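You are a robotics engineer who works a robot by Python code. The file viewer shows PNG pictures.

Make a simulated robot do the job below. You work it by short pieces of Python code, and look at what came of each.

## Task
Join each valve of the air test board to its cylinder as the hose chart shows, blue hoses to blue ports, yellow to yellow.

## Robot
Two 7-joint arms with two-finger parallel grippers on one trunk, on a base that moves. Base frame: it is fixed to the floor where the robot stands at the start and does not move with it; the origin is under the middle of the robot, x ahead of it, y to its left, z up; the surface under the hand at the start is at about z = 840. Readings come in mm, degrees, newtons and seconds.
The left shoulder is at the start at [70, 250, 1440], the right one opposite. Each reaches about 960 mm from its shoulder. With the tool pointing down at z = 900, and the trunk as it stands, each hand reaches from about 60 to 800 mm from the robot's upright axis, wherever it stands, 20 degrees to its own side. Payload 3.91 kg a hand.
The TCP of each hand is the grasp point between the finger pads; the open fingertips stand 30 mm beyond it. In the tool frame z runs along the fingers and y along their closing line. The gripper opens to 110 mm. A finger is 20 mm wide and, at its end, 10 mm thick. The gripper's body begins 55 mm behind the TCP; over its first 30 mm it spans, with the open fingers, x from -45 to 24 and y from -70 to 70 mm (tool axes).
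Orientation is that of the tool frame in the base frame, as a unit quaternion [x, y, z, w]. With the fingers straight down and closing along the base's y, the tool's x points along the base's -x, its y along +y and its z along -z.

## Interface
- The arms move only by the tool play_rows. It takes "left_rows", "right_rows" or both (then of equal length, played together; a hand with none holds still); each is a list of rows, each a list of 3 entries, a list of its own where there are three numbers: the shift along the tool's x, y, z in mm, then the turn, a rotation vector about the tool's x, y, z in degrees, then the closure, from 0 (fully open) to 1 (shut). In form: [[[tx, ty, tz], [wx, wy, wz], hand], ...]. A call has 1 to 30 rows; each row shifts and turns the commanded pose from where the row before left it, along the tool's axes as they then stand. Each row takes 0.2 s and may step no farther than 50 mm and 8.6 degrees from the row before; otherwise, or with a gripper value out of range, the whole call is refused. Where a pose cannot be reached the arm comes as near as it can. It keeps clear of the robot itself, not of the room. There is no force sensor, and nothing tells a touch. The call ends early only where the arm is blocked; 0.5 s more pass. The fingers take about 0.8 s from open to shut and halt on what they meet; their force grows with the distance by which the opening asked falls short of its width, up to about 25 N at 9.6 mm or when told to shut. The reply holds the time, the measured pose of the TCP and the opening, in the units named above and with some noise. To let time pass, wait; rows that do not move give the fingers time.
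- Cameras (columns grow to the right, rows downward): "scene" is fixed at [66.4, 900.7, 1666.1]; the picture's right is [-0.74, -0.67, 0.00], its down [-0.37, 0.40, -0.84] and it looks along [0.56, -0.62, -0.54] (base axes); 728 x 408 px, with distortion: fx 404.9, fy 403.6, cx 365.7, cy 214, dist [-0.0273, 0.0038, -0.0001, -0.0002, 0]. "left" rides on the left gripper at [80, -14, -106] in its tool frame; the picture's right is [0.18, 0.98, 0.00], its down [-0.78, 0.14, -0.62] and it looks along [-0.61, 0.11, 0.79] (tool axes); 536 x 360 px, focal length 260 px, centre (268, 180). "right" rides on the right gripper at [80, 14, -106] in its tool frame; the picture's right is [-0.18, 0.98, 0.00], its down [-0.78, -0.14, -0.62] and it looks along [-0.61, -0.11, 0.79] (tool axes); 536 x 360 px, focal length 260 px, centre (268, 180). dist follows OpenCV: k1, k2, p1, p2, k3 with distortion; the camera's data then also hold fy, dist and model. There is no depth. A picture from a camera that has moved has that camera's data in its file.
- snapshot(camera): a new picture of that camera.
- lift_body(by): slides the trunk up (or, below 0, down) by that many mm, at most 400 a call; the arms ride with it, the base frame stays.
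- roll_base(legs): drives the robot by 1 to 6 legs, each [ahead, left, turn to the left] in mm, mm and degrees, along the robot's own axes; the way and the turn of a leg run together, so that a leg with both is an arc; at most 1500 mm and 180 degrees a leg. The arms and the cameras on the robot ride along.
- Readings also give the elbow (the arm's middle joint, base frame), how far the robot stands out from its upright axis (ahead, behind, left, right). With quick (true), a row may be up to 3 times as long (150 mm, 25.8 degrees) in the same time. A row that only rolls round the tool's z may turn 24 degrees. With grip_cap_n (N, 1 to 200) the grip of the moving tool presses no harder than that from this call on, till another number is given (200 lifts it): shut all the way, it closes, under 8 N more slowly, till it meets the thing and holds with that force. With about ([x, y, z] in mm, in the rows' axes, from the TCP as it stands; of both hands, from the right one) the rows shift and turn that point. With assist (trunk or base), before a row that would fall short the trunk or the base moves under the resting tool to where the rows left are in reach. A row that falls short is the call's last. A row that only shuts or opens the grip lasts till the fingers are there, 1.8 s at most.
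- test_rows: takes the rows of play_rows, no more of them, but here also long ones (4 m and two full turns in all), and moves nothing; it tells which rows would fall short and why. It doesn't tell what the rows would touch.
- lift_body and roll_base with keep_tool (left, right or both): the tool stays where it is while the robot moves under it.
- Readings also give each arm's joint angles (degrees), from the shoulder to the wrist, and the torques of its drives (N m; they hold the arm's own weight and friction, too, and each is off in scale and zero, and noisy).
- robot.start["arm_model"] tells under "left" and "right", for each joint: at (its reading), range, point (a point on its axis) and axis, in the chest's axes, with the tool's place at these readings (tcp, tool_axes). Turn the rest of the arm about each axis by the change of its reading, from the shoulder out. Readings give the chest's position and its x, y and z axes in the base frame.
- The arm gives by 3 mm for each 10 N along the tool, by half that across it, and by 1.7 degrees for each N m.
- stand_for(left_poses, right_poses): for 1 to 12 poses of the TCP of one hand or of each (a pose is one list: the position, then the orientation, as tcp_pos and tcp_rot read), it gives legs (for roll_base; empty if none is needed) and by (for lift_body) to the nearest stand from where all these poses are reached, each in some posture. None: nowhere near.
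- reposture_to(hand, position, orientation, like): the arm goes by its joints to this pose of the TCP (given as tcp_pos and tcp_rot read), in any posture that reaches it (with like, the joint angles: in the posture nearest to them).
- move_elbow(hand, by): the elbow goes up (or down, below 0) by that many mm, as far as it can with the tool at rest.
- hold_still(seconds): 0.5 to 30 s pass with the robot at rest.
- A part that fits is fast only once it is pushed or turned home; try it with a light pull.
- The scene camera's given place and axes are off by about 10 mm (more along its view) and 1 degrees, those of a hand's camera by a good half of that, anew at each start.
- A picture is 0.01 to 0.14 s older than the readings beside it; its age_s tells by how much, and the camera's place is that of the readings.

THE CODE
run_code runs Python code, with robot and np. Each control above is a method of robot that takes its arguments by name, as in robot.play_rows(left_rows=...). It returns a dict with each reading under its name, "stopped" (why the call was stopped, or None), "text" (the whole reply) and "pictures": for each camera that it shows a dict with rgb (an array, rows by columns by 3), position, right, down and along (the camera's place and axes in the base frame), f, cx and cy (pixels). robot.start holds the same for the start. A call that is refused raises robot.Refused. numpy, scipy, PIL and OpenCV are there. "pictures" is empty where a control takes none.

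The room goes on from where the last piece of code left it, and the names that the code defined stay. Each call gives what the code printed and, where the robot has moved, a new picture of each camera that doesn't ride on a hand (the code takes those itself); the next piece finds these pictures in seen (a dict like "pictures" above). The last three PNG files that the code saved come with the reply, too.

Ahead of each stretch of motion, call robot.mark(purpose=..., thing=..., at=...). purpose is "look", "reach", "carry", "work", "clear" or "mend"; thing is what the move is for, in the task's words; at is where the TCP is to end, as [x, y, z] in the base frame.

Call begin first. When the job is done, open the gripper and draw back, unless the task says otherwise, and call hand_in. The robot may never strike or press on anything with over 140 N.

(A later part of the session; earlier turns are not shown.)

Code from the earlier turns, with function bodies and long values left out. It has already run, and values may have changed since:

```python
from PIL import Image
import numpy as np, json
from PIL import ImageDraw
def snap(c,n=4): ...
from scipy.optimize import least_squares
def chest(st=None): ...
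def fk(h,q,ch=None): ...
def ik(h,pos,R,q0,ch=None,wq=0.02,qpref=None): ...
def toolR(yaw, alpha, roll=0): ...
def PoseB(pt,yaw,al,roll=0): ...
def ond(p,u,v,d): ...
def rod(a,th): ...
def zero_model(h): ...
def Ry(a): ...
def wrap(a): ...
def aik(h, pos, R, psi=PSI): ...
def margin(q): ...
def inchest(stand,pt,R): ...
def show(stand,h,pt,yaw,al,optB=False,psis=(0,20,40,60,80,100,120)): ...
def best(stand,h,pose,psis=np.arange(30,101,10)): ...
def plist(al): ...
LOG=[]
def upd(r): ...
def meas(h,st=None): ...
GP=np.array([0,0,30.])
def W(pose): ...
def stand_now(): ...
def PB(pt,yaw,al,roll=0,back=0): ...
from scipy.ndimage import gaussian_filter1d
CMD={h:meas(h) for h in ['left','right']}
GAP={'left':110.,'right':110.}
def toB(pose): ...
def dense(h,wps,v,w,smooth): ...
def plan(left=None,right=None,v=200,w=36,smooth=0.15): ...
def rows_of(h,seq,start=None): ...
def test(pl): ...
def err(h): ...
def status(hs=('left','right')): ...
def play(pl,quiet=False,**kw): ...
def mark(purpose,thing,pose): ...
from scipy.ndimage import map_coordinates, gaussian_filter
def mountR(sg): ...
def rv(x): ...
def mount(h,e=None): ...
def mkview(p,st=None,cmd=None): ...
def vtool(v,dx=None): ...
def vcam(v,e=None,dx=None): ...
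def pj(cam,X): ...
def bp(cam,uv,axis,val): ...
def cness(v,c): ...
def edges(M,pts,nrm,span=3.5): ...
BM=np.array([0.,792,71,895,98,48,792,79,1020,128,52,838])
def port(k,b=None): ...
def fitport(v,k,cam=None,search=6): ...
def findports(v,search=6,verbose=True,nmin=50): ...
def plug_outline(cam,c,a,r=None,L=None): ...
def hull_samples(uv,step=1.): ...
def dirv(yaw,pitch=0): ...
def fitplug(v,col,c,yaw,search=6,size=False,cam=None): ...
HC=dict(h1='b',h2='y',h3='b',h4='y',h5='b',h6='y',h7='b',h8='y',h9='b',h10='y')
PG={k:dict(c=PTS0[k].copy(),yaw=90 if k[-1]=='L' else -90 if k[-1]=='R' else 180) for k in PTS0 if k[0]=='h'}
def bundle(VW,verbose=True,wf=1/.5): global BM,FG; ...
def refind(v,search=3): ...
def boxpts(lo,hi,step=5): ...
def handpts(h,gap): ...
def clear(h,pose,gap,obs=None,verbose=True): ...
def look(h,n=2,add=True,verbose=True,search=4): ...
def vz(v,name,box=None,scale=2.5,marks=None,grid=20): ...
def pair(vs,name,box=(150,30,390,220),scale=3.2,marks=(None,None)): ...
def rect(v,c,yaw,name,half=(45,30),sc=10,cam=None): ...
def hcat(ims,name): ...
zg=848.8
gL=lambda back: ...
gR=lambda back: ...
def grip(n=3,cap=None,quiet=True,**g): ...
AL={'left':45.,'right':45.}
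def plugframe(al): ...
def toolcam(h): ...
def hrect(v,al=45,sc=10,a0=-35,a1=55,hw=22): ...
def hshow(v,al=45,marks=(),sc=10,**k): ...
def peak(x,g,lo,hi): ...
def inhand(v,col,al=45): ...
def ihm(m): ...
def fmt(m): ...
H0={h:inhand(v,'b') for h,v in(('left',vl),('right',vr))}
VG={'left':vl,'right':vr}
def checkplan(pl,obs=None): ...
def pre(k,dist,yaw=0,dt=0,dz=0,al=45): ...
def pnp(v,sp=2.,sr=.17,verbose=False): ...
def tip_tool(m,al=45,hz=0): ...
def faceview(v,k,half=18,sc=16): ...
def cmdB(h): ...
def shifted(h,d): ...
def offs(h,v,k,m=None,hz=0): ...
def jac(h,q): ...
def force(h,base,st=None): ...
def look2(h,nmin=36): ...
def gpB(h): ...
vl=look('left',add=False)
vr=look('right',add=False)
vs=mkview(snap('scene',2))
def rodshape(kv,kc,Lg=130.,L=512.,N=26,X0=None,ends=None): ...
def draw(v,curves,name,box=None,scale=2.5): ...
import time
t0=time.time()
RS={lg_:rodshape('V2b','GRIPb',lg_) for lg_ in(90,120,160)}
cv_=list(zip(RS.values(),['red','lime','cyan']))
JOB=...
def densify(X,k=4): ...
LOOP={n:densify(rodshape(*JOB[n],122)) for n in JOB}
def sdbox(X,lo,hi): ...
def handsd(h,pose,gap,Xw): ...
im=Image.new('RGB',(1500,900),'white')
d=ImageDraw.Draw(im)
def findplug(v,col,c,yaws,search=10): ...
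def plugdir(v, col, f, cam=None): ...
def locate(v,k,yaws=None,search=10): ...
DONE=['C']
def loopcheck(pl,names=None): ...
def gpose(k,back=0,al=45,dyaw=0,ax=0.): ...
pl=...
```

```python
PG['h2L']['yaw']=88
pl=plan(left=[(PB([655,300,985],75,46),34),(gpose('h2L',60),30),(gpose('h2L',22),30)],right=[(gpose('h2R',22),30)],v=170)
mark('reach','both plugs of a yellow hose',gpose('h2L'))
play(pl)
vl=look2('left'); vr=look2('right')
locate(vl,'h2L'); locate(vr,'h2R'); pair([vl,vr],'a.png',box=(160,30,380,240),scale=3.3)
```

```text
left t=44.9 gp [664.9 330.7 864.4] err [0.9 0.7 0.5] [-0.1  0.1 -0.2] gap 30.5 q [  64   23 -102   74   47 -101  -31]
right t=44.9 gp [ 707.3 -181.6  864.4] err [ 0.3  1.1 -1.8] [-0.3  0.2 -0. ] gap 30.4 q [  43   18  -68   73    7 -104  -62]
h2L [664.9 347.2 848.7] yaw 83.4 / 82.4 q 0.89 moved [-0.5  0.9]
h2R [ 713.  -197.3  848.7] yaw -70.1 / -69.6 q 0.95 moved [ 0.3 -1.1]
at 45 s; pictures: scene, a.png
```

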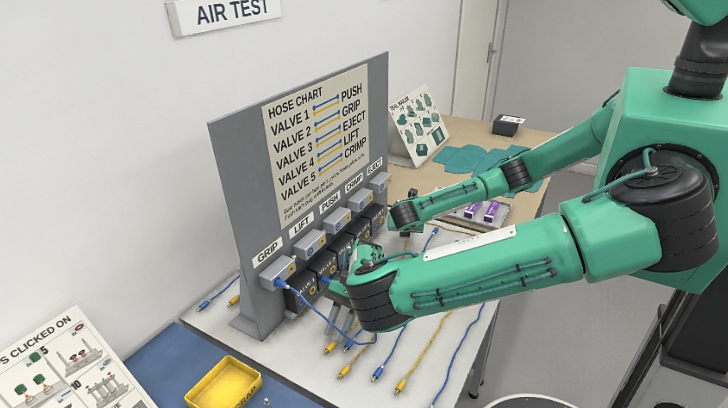

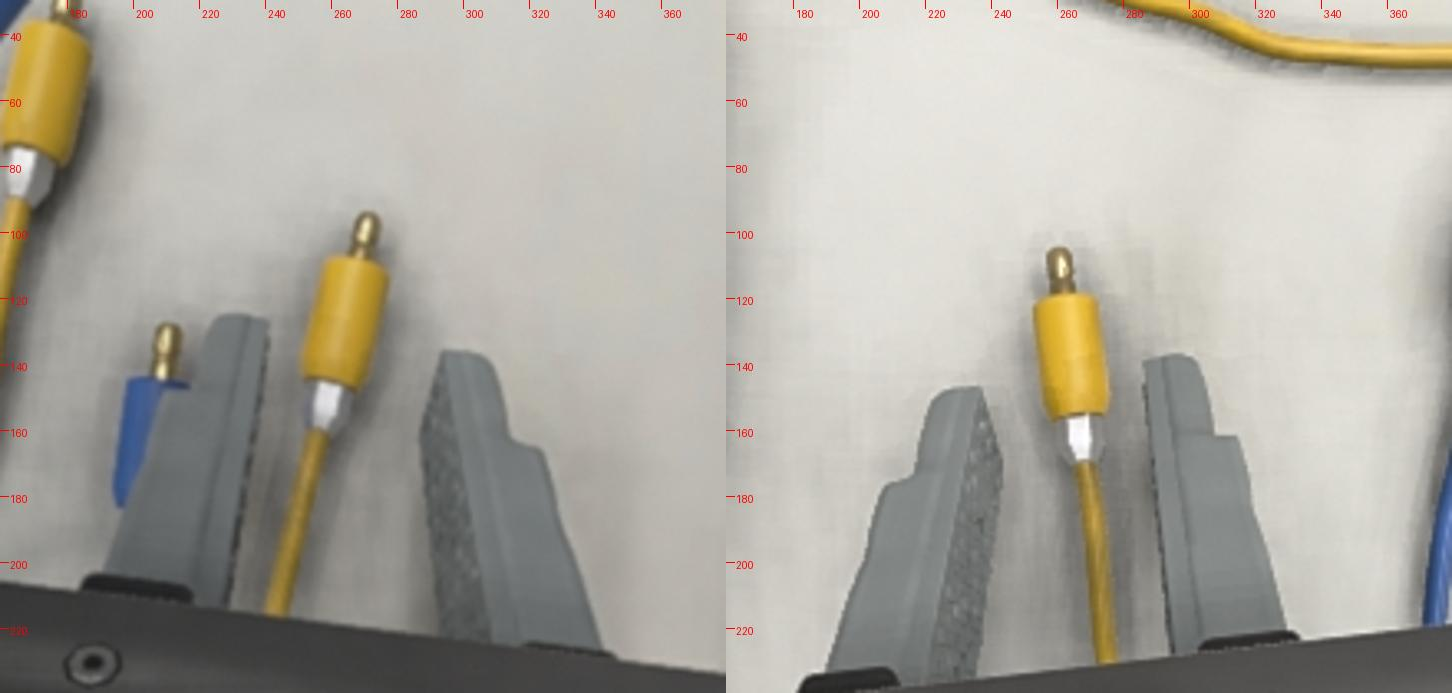

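```python
HZ={}
def grasp(al=45,**ks):
    pl=plan(**{h:[(gpose(k,0,al,ax=.8),None,45)] for h,k in ks.items()},smooth=.08)
    for h in pl: pl[h]+=[(*pl[h][-1][:2],g) for g in(20,10,0,0)]; AL[h]=al
    play(pl); ims=[]
    for h,k in ks.items():
        v=look2(h); m=inhand(v,HC[k[:-1]],al); H0[h]=m; VG[h]=v; p,R=v['tool']; HZ[h]=848.65-(p+R@GP)[2]
        print(h,fmt(m),'len %.1f hz %.1f'%(m['tip']-m['fer'],HZ[h])); ims.append(hshow(v,al,ihm(m),a1=35))
    hcat(ims,'g.png')
grasp(left='h2L',right='h2R')
```

```text
left t=47.4 gp [665.  348.  848.8] err [-0.4  1.4  1. ] [0.1 0.2 0.2] gap 13.3 q [  64   25 -106   75   44  -97  -33]
right t=47.4 gp [ 713.3 -198.   848.8] err [-0.4 -0.5 -0.6] [0.1 0.1 0.1] gap 13.3 q [  42   19  -68   71    7 -100  -62]
left tip=22.1 front=10.8 rear=-15.7 fer=-26.5 jt=0.2 jf=0.1 jh=0.3 yaw=-0.2 len 48.5 hz -0.2
right tip=22.4 front=11.0 rear=-15.7 fer=-26.2 jt=-0.2 jf=0.0 jh=-0.2 yaw=0.1 len 48.6 hz 0.2
at 47 s; pictures: scene, g.png
```

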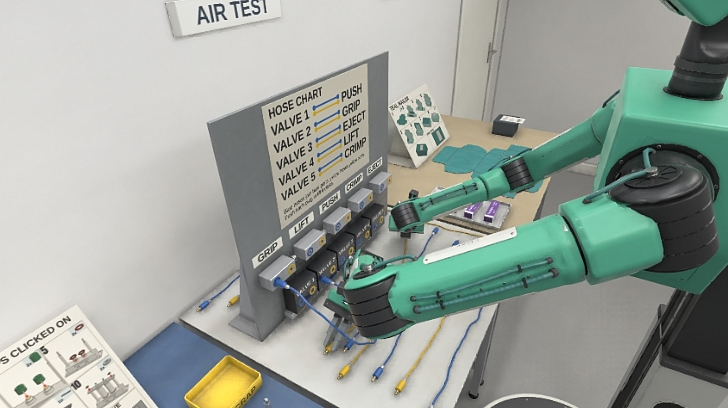

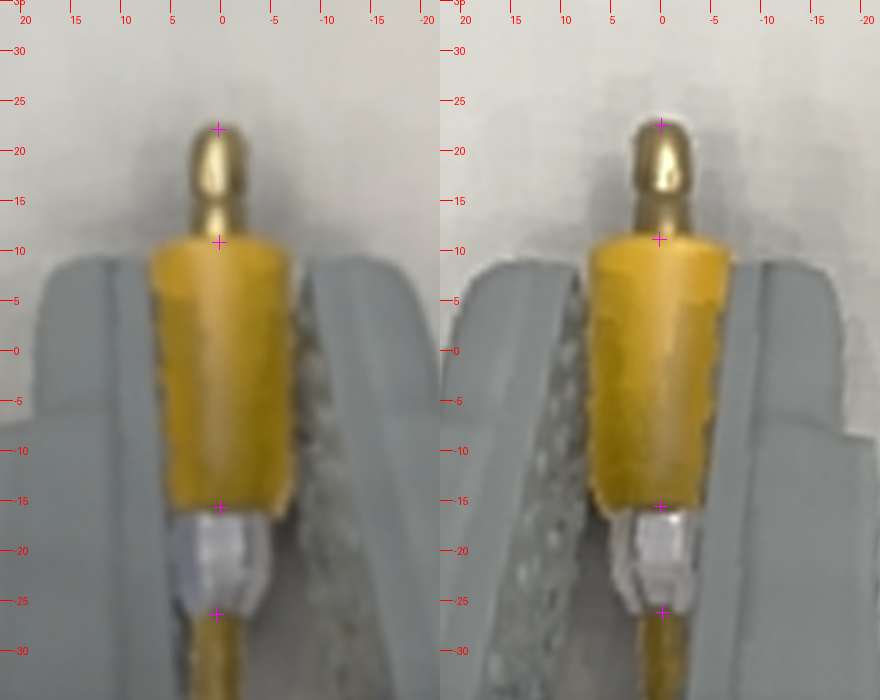

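```python
def tippose(h,k,depth,dt=0,dz=0,roll=0,dyaw=0):
    m=H0[h]; R=toolR(-m['yaw']*.7+BM[0]+dyaw,AL[h],roll); return port(k)+[depth,dt,dz]-R@tip_tool(m,AL[h],HZ.get(h,0)),R
def settle(pl,n=2):
    for h in pl: pl[h]=pl[h]+[pl[h][-1]]*n
    return pl
pl=settle(plan(left=[(PB([672,335,900],72,45),),(PB([712,262,930],15,45),),(tippose('left','V1y',-30,0,8),),(tippose('left','V1y',-10),None,80)],
               right=[(PB([705,-170,905],-60,45),),(PB([700,-10,1015],-15,45),),(tippose('right','PUSHy',-32),),(tippose('right','PUSHy',-10),None,80)]))
checkplan(pl); loopcheck(pl)
```

```text
left clear ((24.9, 'finger', 'valves'), 15)
right clear ((25.6, 'finger', 'PUSH'), 15)
hands apart 85 7
18 rows: every row is in reach
left loops []
right loops []
at 47 s; pictures: scene
```

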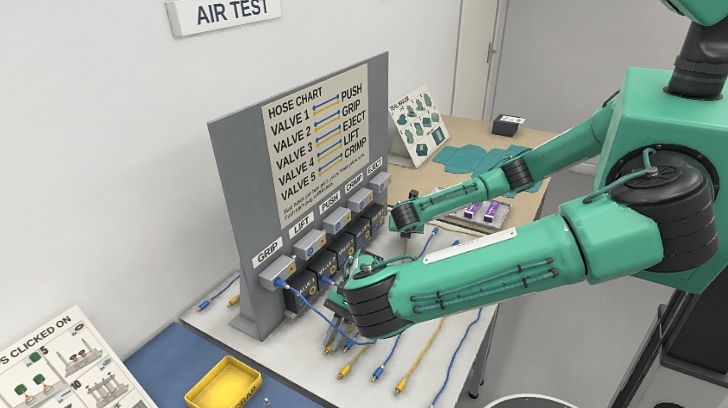

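```python
OFF={};VL={}
def measure(name='a.png',use0=True,a1=55,base=None,**ks):
    ims=[]
    for h,k in ks.items():
        v=look2(h); VL[h]=v; pnp(v); m=inhand(v,k[-1],AL[h]); m0=H0[h]; slip=((m['rear']-m0['rear'])+(m['fer']-m0['fer']))/2
        p,R=vtool(v); o=p+R@tip_tool(m0,AL[h],HZ.get(h,0))-port(k); OFF[h]=dict(o=o,e=p-v['cmd'][0],slip=slip,m=m)
        print(h,k,'n',len(v['ports']),'tip-port',np.round(o,1),'tool-cmd',np.round(OFF[h]['e'],1),'slip %.1f'%slip,'| d:',' '.join(f'{x}={m[x]-m0[x]:.1f}' for x in m),'' if base is None else 'F %s'%np.round(force(h,base),1))
        ims.append(hshow(v,AL[h],a1=a1))
    if name: hcat(ims,name)
    return ims
mark('carry','yellow hose to VALVE 1 and PUSH',tippose('left','V1y',-10))
play(pl); BASE=LOG[-1]
measure(left='V1y',right='PUSHy')
vz(VL['left'],'l.png',scale=2);vz(VL['right'],'r.png',scale=2)
```

```text
left t=51.8 gp [756.  246.4 899.6] err [ 0.9 -0.2  0.7] [-0.1  0.1  0.1] gap 13.5 q [  78   33 -122   92   16  -50  -74]
right t=51.8 gp [ 755.3   56.8 1024.2] err [-0.  -0.1 -0.8] [ 0.   0.2 -0.1] gap 13.5 q [  59   16  -78   93   17  -80 -104]
left V1y n 5 tip-port [-9.3  0.6  0.2] tool-cmd [0.7 0.6 0.2] slip -0.1 | d: tip=-0.0 front=-0.1 rear=-0.2 fer=-0.0 jt=0.1 jf=-0.1 jh=-0.1 yaw=0.3 
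right PUSHy n 13 tip-port [-9.6 -0.1 -0.5] tool-cmd [ 0.4  0.1 -0.4] slip -0.0 | d: tip=0.5 front=0.1 rear=-0.0 fer=-0.0 jt=-0.3 jf=0.0 jh=-0.1 yaw=-0.2
at 52 s; pictures: scene, a.png, l.png, r.png
```

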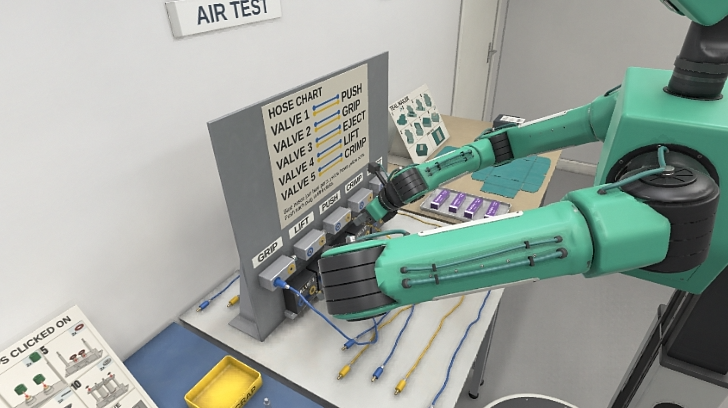

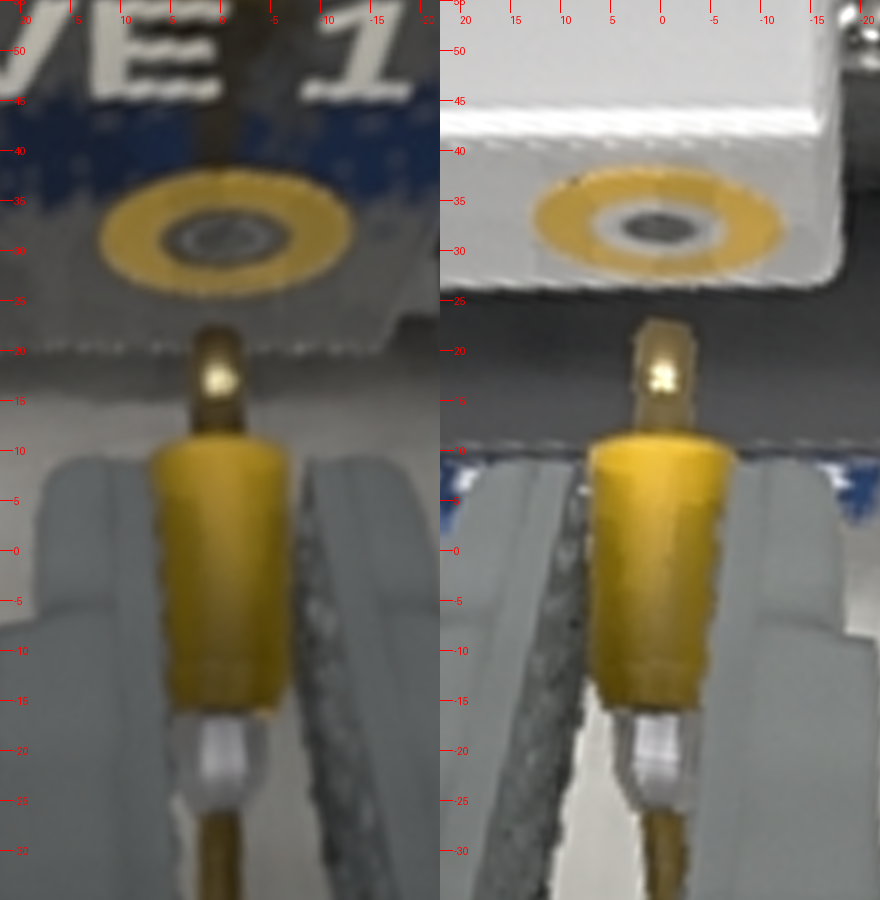

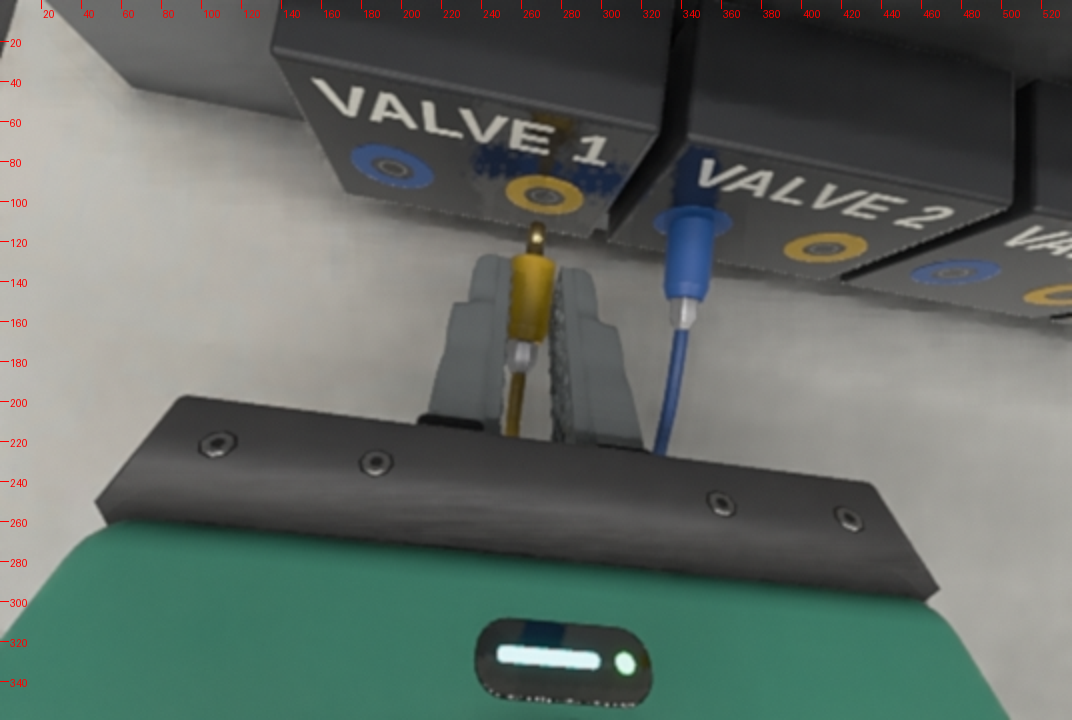

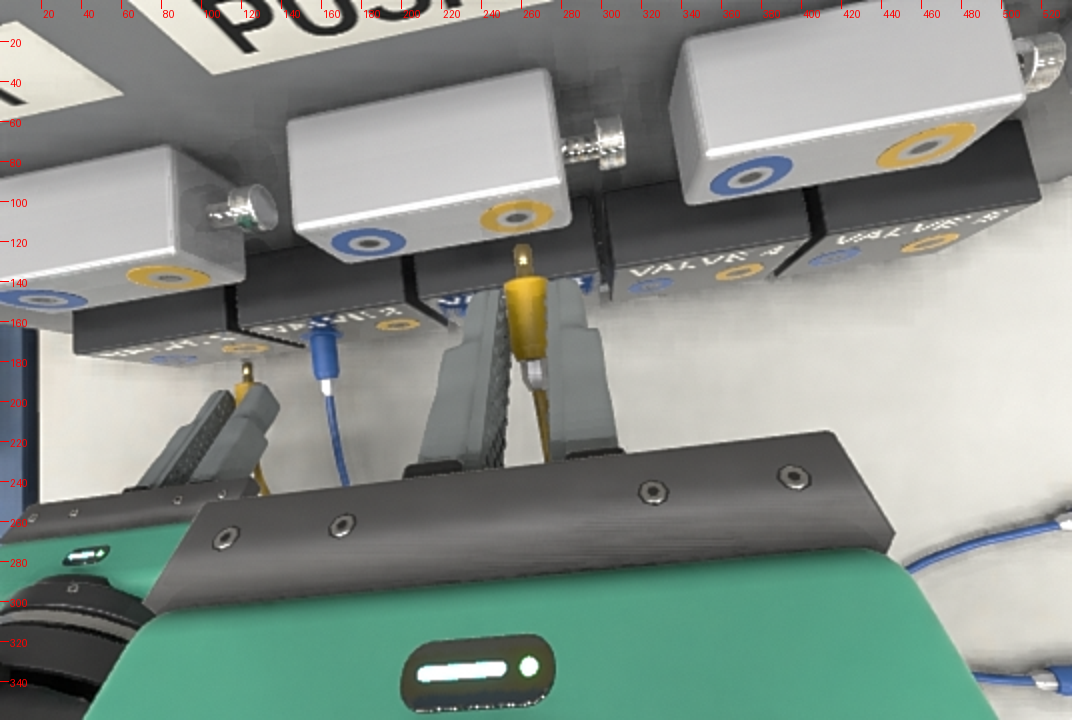

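```python
def enter(depth=5.5,gain=.8,**ks):
    wp={}
    for h in ks:
        o=OFF[h]['o']; c=np.array([0,-o[1]*gain,-o[2]*gain]); wp[h]=[(shifted(h,c+[-3-o[0],0,0]),None,25),(shifted(h,c+[depth-o[0],0,0]),None,16)]
    play(plan(**wp,smooth=.08),quiet=True); measure(base=BASE,**ks)
    return all(OFF[h]['o'][0]>depth-2.6 and abs(OFF[h]['slip'])<1 for h in ks)
def push(over=8.3,**ks):
    play(settle(plan(**{h:[(shifted(h,[12.8+over-OFF[h]['o'][0]+OFF[h]['e'][0],0,0]),None,16)] for h in ks},smooth=.08),1),quiet=True)
    return measure(base=BASE,a1=35,**ks)
def seated(h): return OFF[h]['o'][0]+OFF[h]['slip']
def pull(by=3.8,**ks):
    d0={h:seated(h) for h in ks}
    play(settle(plan(**{h:[(shifted(h,[OFF[h]['e'][0]-by,0,0]),None,25)] for h in ks},smooth=.08),1),quiet=True)
    ims=measure(base=BASE,a1=35,name=None,**ks)
    for h in ks: print(h,'depth pushed %.1f pulled %.1f'%(d0[h],seated(h)))
    return ims
def plug_in(thing,**ks):
    h0=next(iter(ks)); mark('work',thing,tippose(h0,ks[h0],12.8))
    if not enter(**ks): print('NOT ENTERED'); return False
    ims=push(**ks)
    if not all(seated(h)>11.9 for h in ks): print('NOT HOME'); return False
    ims+=pull(**ks); hcat(ims,'a.png'); return True
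plug_in('yellow plugs into VALVE 1 and PUSH',left='V1y',right='PUSHy')
```

```text
left V1y n 5 tip-port [2.9 0.5 0.2] tool-cmd [-1.9  1.   0.4] slip -0.2 | d: tip=2.8 front=0.1 rear=-0.3 fer=-0.1 jt=-0.5 jf=-0.4 jh=0.1 yaw=-0.8 F [ 5.   0.3 -2.3]
right PUSHy n 12 tip-port [4.  0.3 0.4] tool-cmd [-1.   0.3  0.3] slip -0.1 | d: tip=0.6 front=0.1 rear=-0.2 fer=-0.1 jt=-0.2 jf=0.1 jh=-0.1 yaw=-0.1 F [ 5.  -0.3 -1. ]
NOT ENTERED
at 53 s; pictures: scene, a.png
```

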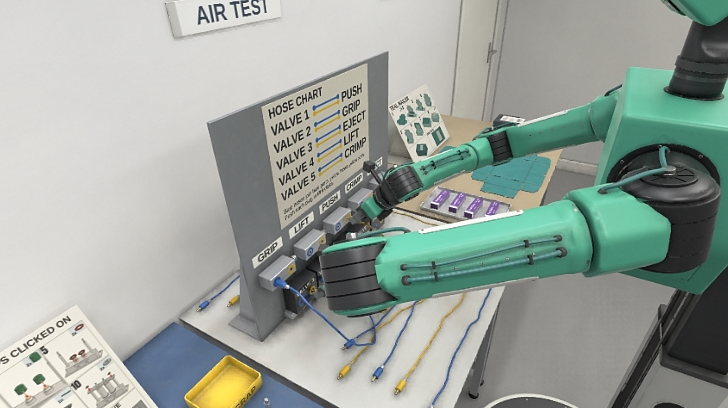

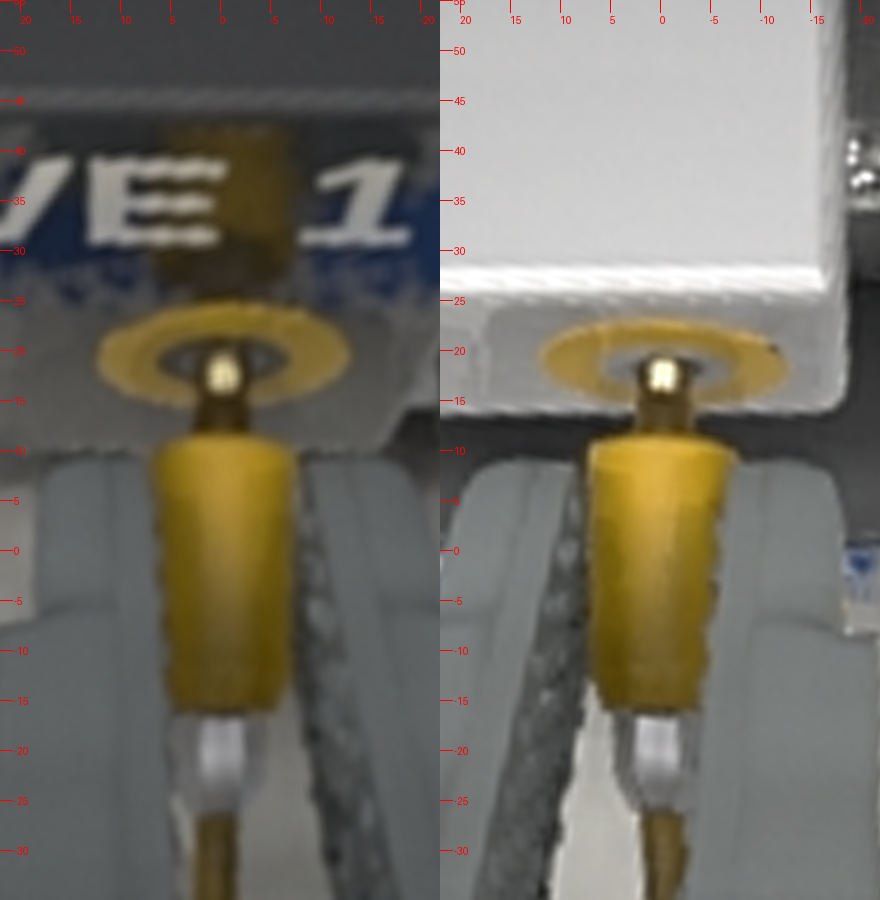

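```python
ks=dict(left='V1y',right='PUSHy')
ims=push(**ks)
if all(seated(h)>11.9 for h in ks): ims+=pull(**ks); hcat(ims,'a.png')
```

```text
left V1y n 5 tip-port [12.5  0.2  0.2] tool-cmd [-8.5  0.7  0.7] slip -0.3 | d: tip=5.9 front=3.1 rear=-0.4 fer=-0.2 jt=-2.8 jf=-0.0 jh=-0.0 yaw=-3.2 F [17.1 -1.5 -4.4]
right PUSHy n 11 tip-port [12.8  0.3  0.4] tool-cmd [-8.1  0.4  0.7] slip -0.1 | d: tip=-0.3 front=1.9 rear=-0.2 fer=-0.1 jt=2.9 jf=2.6 jh=-0.1 yaw=3.5 F [20.3  2.9 -1. ]
left V1y n 5 tip-port [12.5  0.3  0.5] tool-cmd [3.6 0.8 0.7] slip -0.3 | d: tip=6.8 front=3.2 rear=-0.3 fer=-0.2 jt=-2.8 jf=-0.2 jh=-0.0 yaw=-3.2 F [-1.9  1.7 -0.9]
right PUSHy n 11 tip-port [12.7  0.3  0.5] tool-cmd [ 3.2  0.2 -0.1] slip -0.2 | d: tip=0.5 front=2.4 rear=-0.2 fer=-0.1 jt=-1.3 jf=-0.0 jh=0.0 yaw=-1.6 F [-3.9 -1.3 -0.2]
left depth pushed 12.2 pulled 12.2
right depth pushed 12.7 pulled 12.5
at 56 s; pictures: scene, a.png
```

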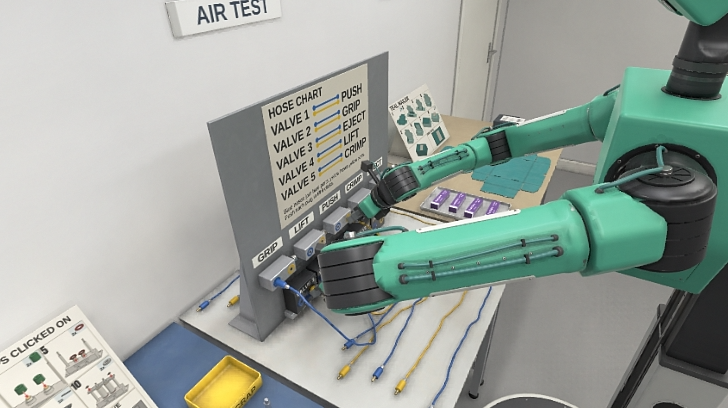

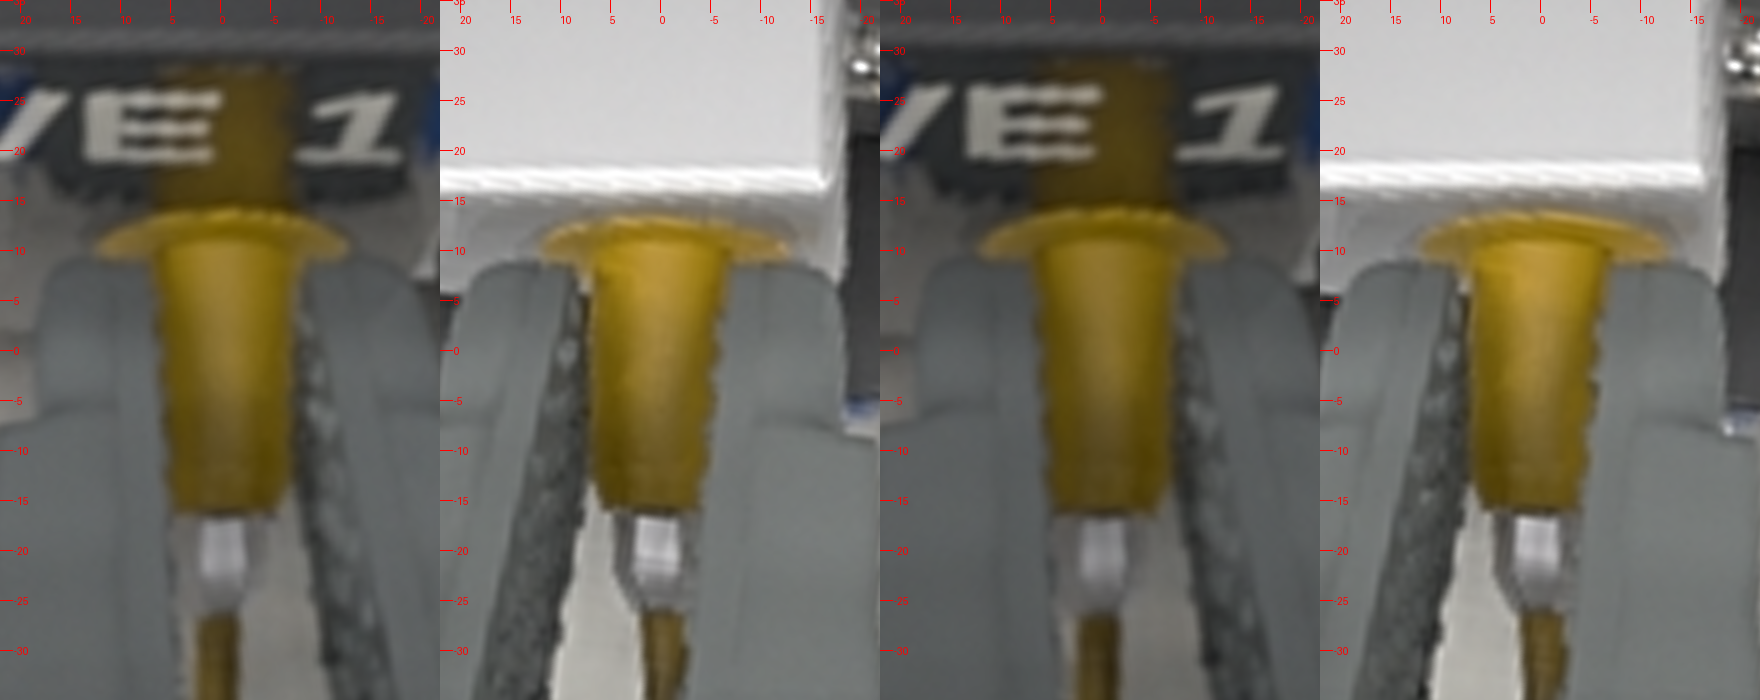

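```python
DONE.append('B')
def release(pl,hs=None):
    for h in pl:
        if hs is None or h in hs: pl[h]=[(*CMD[h],22),(*CMD[h],30)]+[(p,R,max(g,30)) for p,R,g in pl[h]]
        else: pl[h]=[(*CMD[h],GAP[h])]*2+pl[h]
    return pl
def away(h,d=55): return shifted(h,[-d*.65,0,d*.76])
PG['h3L']['yaw']=90; PG['h3R']['yaw']=-91
pl=release(plan(left=[(away('left',45),30),(PB([660,262,945],55,46),30),(gpose('h3L',75),30)],right=[(away('right',50),30),(PB([660,-110,1010],-50,45),30),(gpose('h3R',75),30)]))
checkplan(pl); loopcheck(pl)
```

```text
left clear ((6.1, 'finger', 'valves'), 0)
right clear ((6.2, 'finger', 'PUSH'), 0)
hands apart 24 16
19 rows: every row is in reach
left loops [('B', (9, 'finger'), 0)]
right loops [('B', (10, 'finger'), 0)]
at 56 s; pictures: scene
```

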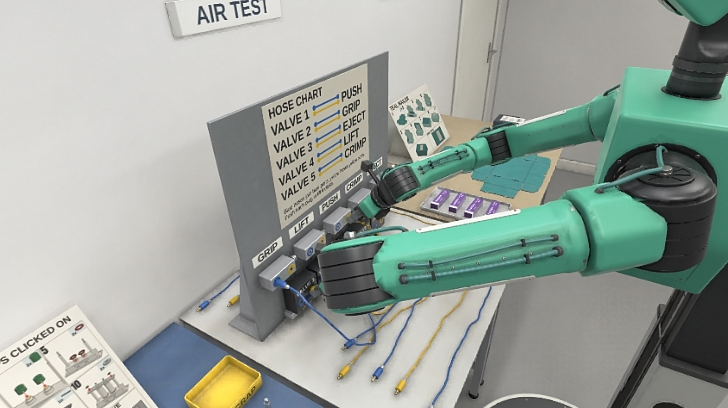

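```python
def hov(k,up=30,back=22,al=45,dyaw=0): p,R=gpose(k,back,al,dyaw); return p+[0,0,up],R
pl=release(plan(left=[(away('left',45),30),(PB([665,275,945],55,46),30),(hov('h3L',35),30)],right=[(away('right',50),30),(PB([660,-130,1010],-50,45),30),(hov('h3R',25),30)]))
checkplan(pl); loopcheck(pl)
mark('clear','yellow hose at VALVE 1 and PUSH',away('left',45))
play(pl)
vl=look2('left'); vr=look2('right'); vs=mkview(snap('scene',2))
locate(vl,'h3L'); locate(vr,'h3R')
cv_=[(LOOP[n][::4],'red') for n in DONE]
draw(vl,cv_,'l.png',scale=2.2); draw(vr,cv_,'r.png',scale=2.2); draw(vs,cv_,'s.png',(230,190,520,408),4.5)
```

```text
left clear ((6.1, 'finger', 'valves'), 0)
right clear ((6.2, 'finger', 'PUSH'), 0)
hands apart 65 13
19 rows: every row is in reach
left loops [('B', (9, 'finger'), 0)]
right loops [('B', (10, 'finger'), 0)]
left t=61.4 gp [629.5 300.7 899.4] err [-1.  -0.4  0.5] [0.1 0.1 0.1] gap 30.6 q [  67   23 -104   83   53 -107  -22]
right t=61.4 gp [ 627.6 -225.   889.4] err [-1.   1.1 -1.9] [0.1 0.4 0. ] gap 30.3 q [  51   27  -81   83   33 -115  -34]
h3L [630.1 314.7 848.7] yaw 77.5 / 76.6 q 0.94 moved [ 0.6 -1.6]
h3R [ 628.1 -235.4  848.7] yaw -83.3 / -81.9 q 0.96 moved [0.8 5.2]
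at 61 s; pictures: scene, l.png, r.png, s.png
```

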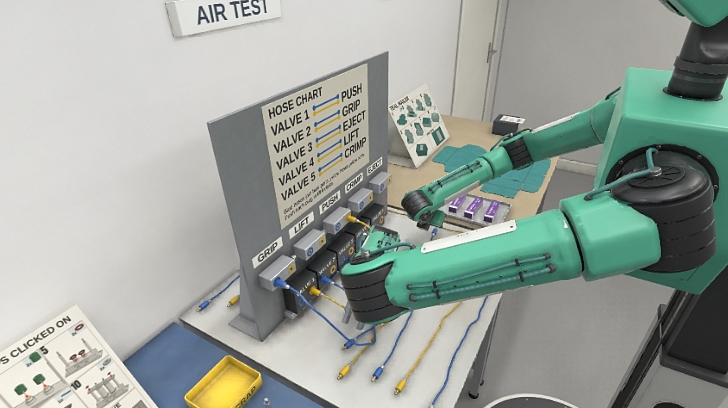

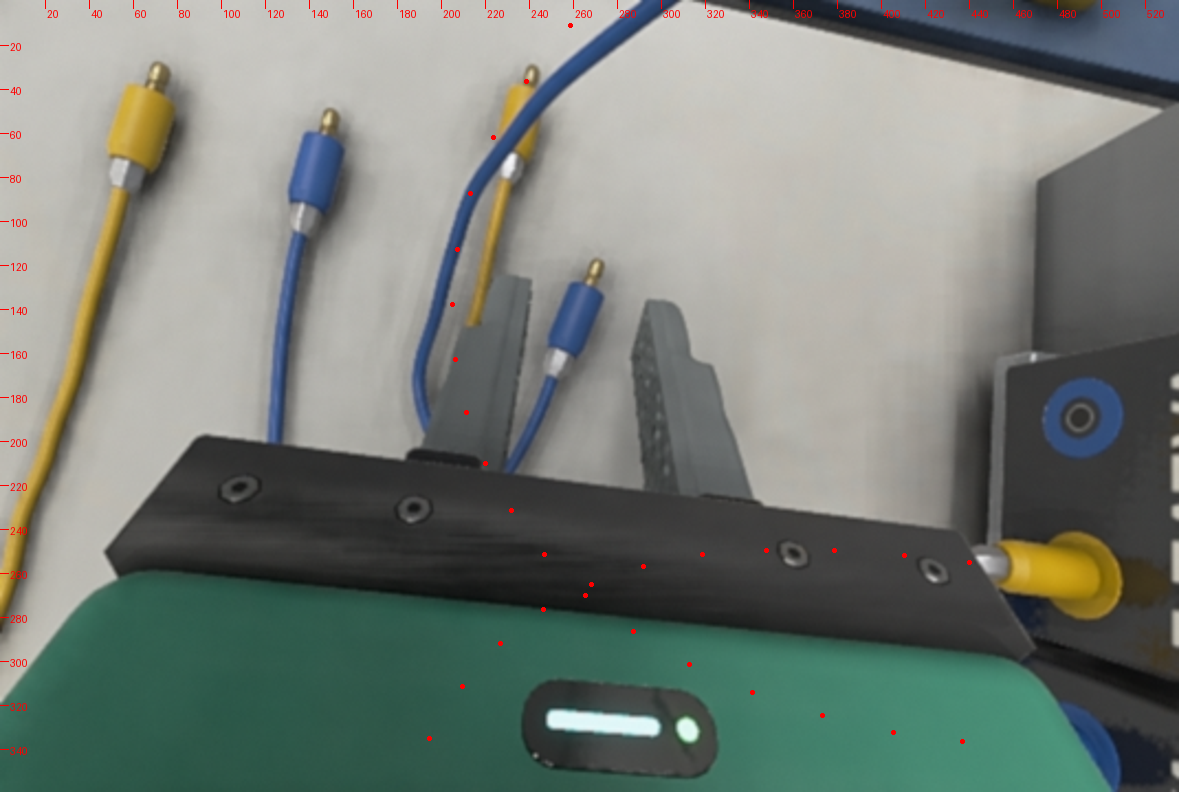

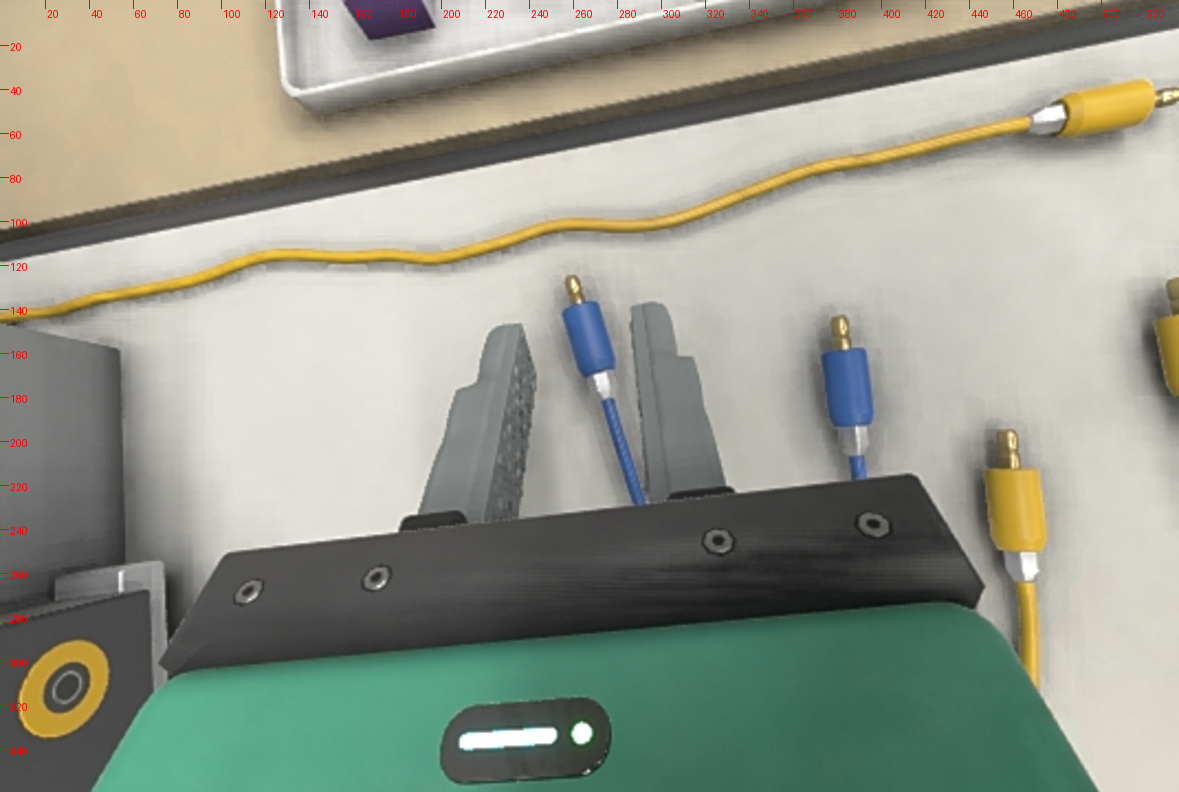

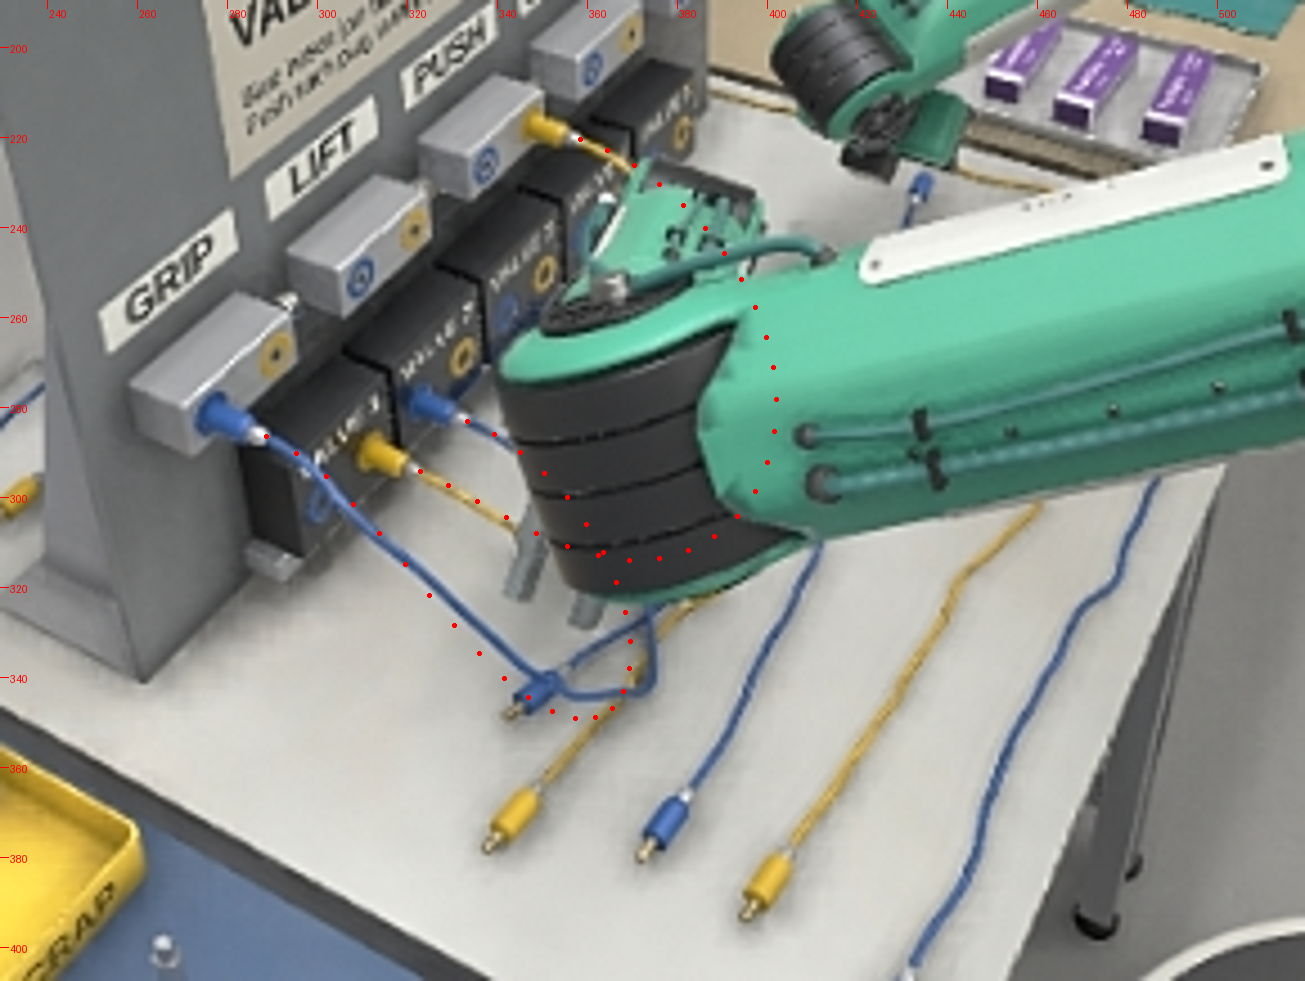

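```python
def grasp(al=45,ax=-1.,**ks):
    pl=plan(**{h:[(gpose(k,14,al,ax=ax),None,80),(gpose(k,0,al,ax=ax),None,40)] for h,k in ks.items()},smooth=.1,w=25)
    loopcheck(pl)
    for h in pl: pl[h]+=[(*pl[h][-1][:2],g) for g in(24,12,0,0)]; AL[h]=al
    play(pl); ims=[]
    for h,k in ks.items():
        v=look2(h); m=inhand(v,HC[k[:-1]],al); H0[h]=m; VG[h]=v; p,R=v['tool']; HZ[h]=848.65-(p+R@GP)[2]
        print(h,fmt(m),'len %.1f hz %.1f'%(m['tip']-m['fer'],HZ[h])); ims.append(hshow(v,al,ihm(m),a1=35))
    hcat(ims,'g.png')
mark('reach','both plugs of a blue hose',gpose('h3L'))
grasp(left='h3L',right='h3R')
pl=settle(plan(left=[(PB([640,305,905],68,45),),(PB([690,255,1010],20,45),),(tippose('left','LIFTb',-32),),(tippose('left','LIFTb',-10),None,80)],
               right=[(PB([625,-205,890],-72,45),),(PB([660,-70,925],-25,45),),(PB([700,-22,905],0,45),),(tippose('right','V4b',-30,-6,0),),(tippose('right','V4b',-10),None,80)]))
checkplan(pl); loopcheck(pl)
```

```text
left loops [('C', (7, 'body'), 6)]
right loops []
left t=64.3 gp [629.9 313.7 848.8] err [-1.2  1.5  0.2] [0.3 0.2 0.2] gap 13.5 q [  65   24 -110   84   44  -98  -29]
right t=64.3 gp [ 628.  -234.4  848.8] err [-1.  -0.3 -0.7] [ 0.2  0.  -0.2] gap 13.3 q [  49   28  -86   83   28 -107  -38]
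left tip=24.6 front=13.4 rear=-12.9 fer=-23.7 jt=-0.1 jf=0.0 jh=0.2 yaw=-0.3 len 48.3 hz -0.2
right tip=25.4 front=13.8 rear=-12.9 fer=-23.7 jt=0.2 jf=0.0 jh=-0.3 yaw=0.7 len 49.0 hz 0.2
left clear ((27.6, 'finger', 'LIFT'), 16)
right clear ((28.1, 'finger', 'valves'), 16)
hands apart 86 4
19 rows: every row is in reach
left loops []
right loops [('B', (-4, 'body'), 16)]
at 64 s; pictures: scene, g.png
```

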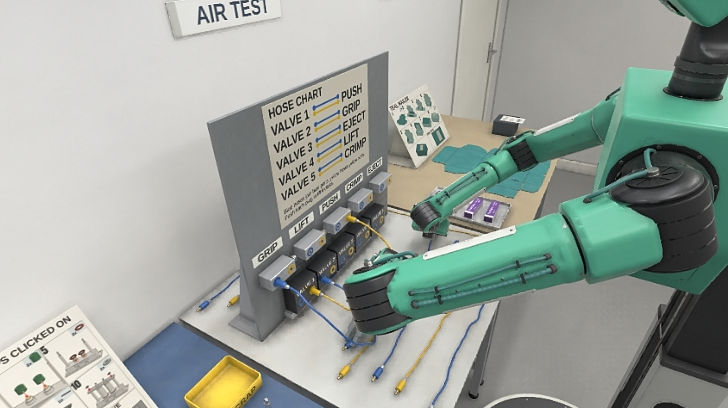

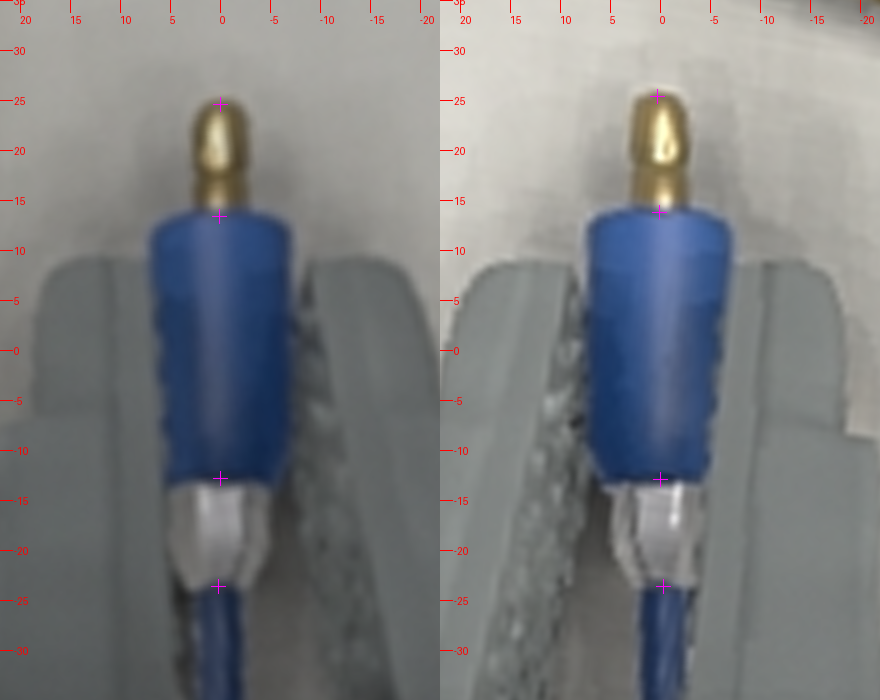

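```python
ks=dict(left='LIFTb',right='V4b')
mark('carry','blue hose to VALVE 4 and LIFT',tippose('right','V4b',-10))
play(pl); BASE=LOG[-1]
measure(**ks)
vz(VL['left'],'l.png',scale=2);vz(VL['right'],'r.png',scale=2)
```

```text
left t=68.7 gp [ 753.3  236.6 1024.6] err [0.9 1.5 1.4] [-0.2  0.1  0.1] gap 13.4 q [  90   37 -120  104   29  -56  -82]
right t=68.7 gp [752.6   0.6 899.2] err [ 1.3 -0.8 -0.1] [-0.1  0.1 -0.2] gap 13.2 q [  65   20 -104   85   16  -64  -84]
left LIFTb n 10 tip-port [-8.9  1.8  0.3] tool-cmd [1.1 1.7 0.4] slip -0.2 | d: tip=3.1 front=0.4 rear=-0.1 fer=-0.2 jt=0.2 jf=0.0 jh=-0.3 yaw=0.6 
right V4b n 7 tip-port [-9.5 -0.5 -0.6] tool-cmd [ 0.5 -0.2 -0.5] slip -0.2 | d: tip=4.2 front=-0.2 rear=-0.2 fer=-0.2 jt=-0.4 jf=-0.1 jh=0.1 yaw=-0.7
at 69 s; pictures: scene, a.png, l.png, r.png
```

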